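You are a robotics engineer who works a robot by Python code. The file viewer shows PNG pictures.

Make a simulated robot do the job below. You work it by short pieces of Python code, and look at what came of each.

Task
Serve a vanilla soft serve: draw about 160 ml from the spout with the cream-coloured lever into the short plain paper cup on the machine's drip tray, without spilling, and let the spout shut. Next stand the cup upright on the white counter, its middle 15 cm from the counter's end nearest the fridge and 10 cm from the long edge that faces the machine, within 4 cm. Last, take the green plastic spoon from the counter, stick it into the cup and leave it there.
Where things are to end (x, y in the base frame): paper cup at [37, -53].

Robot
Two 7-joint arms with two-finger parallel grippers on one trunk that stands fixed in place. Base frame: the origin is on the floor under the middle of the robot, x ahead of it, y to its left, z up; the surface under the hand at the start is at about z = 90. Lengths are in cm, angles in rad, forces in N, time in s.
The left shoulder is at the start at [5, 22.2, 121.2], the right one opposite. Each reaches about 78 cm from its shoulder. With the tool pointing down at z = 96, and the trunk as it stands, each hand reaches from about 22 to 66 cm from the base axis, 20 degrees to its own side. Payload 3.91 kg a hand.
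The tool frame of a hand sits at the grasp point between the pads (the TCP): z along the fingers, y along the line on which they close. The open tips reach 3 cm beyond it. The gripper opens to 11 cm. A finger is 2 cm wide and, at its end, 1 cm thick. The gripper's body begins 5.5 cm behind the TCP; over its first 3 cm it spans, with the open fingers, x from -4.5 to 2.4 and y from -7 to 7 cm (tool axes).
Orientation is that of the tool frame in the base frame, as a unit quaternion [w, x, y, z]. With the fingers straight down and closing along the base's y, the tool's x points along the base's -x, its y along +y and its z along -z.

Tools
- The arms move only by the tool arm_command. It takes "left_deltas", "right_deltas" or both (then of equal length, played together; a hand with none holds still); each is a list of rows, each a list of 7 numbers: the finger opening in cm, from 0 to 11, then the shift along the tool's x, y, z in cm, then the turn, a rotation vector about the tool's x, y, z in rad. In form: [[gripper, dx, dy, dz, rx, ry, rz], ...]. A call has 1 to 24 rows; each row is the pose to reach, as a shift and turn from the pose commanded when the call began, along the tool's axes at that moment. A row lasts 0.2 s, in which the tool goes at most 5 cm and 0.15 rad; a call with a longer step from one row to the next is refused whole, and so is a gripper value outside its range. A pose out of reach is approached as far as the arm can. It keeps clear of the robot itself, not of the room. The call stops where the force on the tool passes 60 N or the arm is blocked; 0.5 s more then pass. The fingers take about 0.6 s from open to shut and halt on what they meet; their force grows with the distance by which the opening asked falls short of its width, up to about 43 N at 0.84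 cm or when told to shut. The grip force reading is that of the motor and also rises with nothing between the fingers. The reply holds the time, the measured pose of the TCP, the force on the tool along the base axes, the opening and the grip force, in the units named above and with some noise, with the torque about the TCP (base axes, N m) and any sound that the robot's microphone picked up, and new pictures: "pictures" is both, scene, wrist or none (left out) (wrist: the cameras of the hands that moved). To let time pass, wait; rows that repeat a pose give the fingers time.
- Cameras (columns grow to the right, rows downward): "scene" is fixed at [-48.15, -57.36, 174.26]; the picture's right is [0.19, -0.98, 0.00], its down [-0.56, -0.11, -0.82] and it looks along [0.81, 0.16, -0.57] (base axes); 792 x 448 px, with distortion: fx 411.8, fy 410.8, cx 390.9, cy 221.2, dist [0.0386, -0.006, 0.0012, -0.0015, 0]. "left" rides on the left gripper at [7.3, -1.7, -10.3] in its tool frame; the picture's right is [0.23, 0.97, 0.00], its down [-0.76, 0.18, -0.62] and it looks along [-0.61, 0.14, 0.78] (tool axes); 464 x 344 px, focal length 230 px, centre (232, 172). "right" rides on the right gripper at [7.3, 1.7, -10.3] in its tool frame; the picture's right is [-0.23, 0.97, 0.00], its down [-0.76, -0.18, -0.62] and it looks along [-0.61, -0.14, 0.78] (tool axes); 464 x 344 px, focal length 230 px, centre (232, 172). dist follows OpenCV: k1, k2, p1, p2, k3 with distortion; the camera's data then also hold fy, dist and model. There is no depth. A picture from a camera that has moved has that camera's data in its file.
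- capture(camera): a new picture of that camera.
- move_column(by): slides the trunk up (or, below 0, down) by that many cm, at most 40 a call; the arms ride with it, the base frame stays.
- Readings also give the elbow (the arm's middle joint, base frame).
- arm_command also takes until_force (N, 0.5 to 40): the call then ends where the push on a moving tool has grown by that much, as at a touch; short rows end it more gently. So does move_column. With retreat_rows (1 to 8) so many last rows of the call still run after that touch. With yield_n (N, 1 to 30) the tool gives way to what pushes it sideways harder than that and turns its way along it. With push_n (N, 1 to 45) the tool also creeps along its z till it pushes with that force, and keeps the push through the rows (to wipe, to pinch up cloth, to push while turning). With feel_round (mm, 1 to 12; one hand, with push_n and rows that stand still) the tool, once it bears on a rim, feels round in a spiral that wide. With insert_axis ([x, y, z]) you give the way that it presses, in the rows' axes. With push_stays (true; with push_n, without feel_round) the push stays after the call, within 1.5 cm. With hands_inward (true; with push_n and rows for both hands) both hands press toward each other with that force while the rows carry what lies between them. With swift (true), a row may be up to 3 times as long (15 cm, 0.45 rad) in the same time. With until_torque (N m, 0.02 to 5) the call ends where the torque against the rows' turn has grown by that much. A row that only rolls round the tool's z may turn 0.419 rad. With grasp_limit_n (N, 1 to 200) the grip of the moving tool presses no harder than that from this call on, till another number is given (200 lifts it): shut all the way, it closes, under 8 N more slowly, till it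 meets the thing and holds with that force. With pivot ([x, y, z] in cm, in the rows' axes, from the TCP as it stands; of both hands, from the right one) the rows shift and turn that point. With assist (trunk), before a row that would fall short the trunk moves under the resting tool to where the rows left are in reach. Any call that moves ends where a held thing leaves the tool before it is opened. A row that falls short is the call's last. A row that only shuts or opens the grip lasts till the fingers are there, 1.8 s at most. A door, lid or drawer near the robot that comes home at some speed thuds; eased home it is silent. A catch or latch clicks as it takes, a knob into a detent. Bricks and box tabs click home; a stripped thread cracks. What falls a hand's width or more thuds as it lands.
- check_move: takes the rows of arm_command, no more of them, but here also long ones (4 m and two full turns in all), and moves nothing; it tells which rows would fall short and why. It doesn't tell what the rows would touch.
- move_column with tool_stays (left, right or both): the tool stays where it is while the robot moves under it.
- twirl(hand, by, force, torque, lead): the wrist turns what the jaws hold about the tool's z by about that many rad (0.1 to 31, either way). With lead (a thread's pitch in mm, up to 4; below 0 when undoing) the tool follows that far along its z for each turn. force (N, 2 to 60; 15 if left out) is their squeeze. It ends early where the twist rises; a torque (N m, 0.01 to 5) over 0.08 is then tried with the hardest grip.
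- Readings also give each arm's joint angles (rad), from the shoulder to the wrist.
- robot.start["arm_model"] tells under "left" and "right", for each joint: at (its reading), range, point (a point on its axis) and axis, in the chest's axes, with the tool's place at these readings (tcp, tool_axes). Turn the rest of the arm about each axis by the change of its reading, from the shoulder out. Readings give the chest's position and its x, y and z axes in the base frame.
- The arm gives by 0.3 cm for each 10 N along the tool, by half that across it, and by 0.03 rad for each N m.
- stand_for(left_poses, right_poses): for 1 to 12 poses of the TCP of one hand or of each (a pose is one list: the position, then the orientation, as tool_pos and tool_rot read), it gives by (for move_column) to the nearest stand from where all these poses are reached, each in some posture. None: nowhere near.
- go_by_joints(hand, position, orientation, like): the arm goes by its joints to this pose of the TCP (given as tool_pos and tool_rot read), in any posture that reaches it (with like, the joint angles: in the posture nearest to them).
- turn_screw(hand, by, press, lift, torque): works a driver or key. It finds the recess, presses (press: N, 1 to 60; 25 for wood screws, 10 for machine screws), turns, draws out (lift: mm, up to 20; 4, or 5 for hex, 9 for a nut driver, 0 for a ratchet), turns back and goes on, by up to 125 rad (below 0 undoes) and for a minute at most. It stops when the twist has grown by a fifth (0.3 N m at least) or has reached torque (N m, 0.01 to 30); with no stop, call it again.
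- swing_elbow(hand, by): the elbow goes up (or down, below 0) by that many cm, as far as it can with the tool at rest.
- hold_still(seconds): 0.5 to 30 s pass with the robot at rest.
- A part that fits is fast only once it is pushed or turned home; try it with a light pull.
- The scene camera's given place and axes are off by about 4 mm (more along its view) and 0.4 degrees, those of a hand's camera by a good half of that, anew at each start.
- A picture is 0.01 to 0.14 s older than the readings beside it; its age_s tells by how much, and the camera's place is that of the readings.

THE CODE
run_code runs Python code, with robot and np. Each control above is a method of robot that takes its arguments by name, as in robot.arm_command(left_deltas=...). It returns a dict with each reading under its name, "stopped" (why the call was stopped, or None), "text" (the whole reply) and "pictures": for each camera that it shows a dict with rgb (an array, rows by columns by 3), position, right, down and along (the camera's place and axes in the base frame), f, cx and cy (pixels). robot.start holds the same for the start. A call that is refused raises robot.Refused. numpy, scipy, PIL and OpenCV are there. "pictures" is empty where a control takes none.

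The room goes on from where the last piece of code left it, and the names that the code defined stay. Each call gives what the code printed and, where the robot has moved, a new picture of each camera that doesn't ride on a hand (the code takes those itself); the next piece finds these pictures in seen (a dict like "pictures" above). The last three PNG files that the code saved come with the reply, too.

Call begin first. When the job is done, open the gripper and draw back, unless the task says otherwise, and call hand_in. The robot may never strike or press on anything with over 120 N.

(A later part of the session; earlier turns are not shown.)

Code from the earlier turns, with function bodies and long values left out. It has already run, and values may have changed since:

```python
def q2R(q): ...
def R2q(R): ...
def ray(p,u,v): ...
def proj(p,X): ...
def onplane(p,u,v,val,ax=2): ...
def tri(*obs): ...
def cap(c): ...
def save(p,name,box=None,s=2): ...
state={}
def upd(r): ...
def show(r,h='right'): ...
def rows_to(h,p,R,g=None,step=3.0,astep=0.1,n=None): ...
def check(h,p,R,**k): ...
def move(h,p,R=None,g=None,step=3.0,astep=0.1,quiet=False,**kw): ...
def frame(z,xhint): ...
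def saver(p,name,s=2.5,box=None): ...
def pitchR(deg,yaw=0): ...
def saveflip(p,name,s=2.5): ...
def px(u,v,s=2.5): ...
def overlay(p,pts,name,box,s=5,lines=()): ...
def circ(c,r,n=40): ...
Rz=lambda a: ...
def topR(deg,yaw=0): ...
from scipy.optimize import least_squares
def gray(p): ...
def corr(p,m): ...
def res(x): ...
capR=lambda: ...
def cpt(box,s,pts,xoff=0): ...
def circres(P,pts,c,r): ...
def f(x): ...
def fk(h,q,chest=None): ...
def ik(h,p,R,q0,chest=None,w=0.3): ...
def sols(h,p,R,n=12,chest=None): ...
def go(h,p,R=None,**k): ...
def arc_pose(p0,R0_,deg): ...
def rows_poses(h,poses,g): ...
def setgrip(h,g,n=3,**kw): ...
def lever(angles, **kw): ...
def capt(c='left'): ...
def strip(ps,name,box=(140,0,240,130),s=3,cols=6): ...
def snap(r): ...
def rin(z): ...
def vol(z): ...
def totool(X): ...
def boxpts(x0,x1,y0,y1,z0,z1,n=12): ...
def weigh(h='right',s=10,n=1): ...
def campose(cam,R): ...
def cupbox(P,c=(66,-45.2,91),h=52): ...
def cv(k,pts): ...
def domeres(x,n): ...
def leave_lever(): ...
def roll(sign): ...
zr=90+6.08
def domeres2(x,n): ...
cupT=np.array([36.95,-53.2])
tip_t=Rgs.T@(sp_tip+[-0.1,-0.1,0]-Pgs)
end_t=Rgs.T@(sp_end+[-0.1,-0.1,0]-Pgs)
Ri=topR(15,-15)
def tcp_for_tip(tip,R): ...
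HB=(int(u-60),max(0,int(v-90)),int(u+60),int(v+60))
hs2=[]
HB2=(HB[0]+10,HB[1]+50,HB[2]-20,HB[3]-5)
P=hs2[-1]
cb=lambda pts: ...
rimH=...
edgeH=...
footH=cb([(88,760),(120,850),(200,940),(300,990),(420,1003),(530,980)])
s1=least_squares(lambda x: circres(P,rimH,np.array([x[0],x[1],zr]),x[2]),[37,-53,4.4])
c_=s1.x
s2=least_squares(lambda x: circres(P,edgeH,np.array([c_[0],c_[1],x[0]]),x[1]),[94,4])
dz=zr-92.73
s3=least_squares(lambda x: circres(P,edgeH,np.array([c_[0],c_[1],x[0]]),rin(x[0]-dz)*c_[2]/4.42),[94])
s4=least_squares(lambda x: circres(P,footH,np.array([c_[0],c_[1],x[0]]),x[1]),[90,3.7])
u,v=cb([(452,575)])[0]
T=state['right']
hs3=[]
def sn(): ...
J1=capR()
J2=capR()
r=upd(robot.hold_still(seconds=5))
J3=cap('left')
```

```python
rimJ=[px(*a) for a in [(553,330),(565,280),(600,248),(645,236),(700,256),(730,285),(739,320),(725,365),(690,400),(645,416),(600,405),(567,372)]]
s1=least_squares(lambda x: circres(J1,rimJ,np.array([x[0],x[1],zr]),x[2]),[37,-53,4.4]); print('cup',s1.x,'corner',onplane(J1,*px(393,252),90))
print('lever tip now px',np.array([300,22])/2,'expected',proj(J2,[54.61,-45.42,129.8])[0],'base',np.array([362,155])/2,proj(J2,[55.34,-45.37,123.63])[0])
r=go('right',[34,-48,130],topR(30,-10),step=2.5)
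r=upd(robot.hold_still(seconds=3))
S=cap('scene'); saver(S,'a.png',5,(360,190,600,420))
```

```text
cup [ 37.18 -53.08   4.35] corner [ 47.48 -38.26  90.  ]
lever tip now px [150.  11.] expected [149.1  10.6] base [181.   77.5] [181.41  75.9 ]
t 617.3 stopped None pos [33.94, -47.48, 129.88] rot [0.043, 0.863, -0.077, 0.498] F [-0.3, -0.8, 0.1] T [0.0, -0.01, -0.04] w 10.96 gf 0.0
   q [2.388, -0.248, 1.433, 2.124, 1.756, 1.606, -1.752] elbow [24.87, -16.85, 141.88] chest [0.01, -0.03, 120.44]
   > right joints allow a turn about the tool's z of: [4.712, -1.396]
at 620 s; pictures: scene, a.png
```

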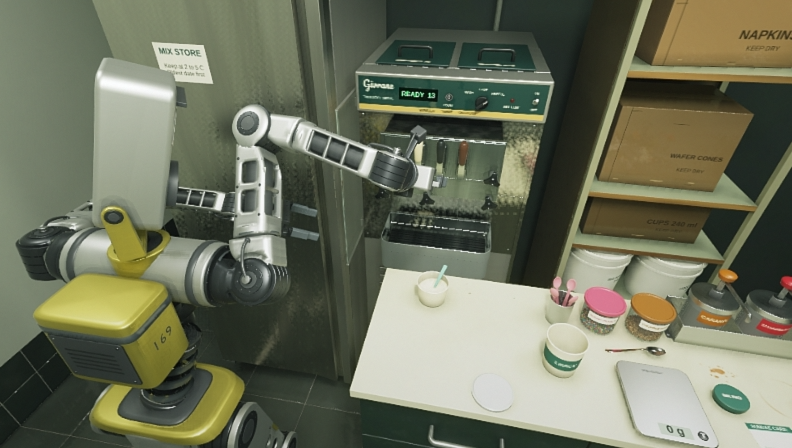

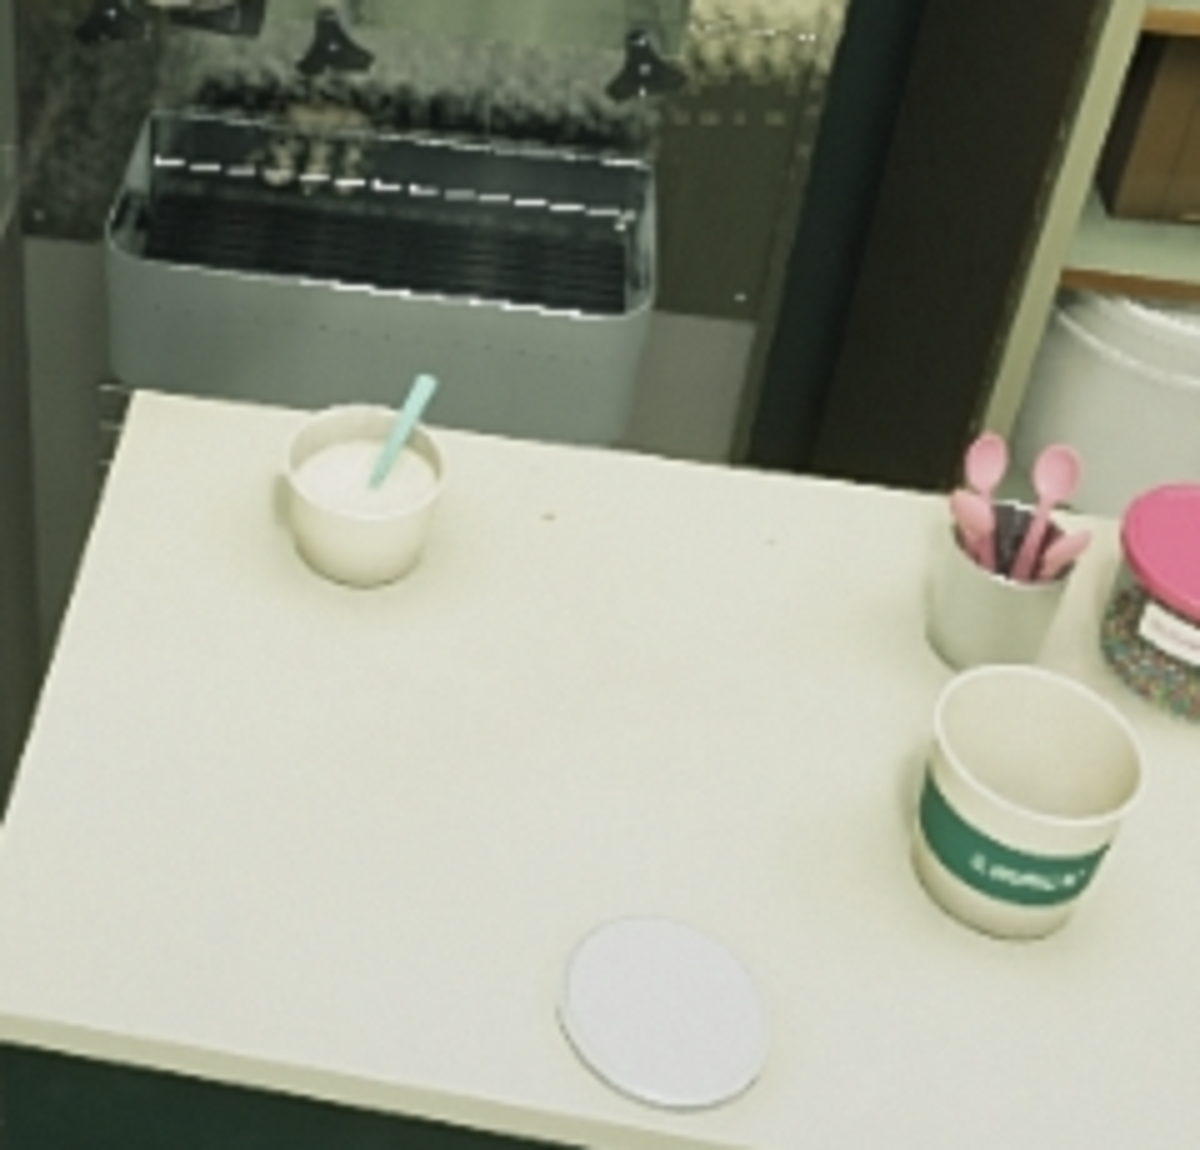

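Request:
hand_in()

```text
Handed in.
```

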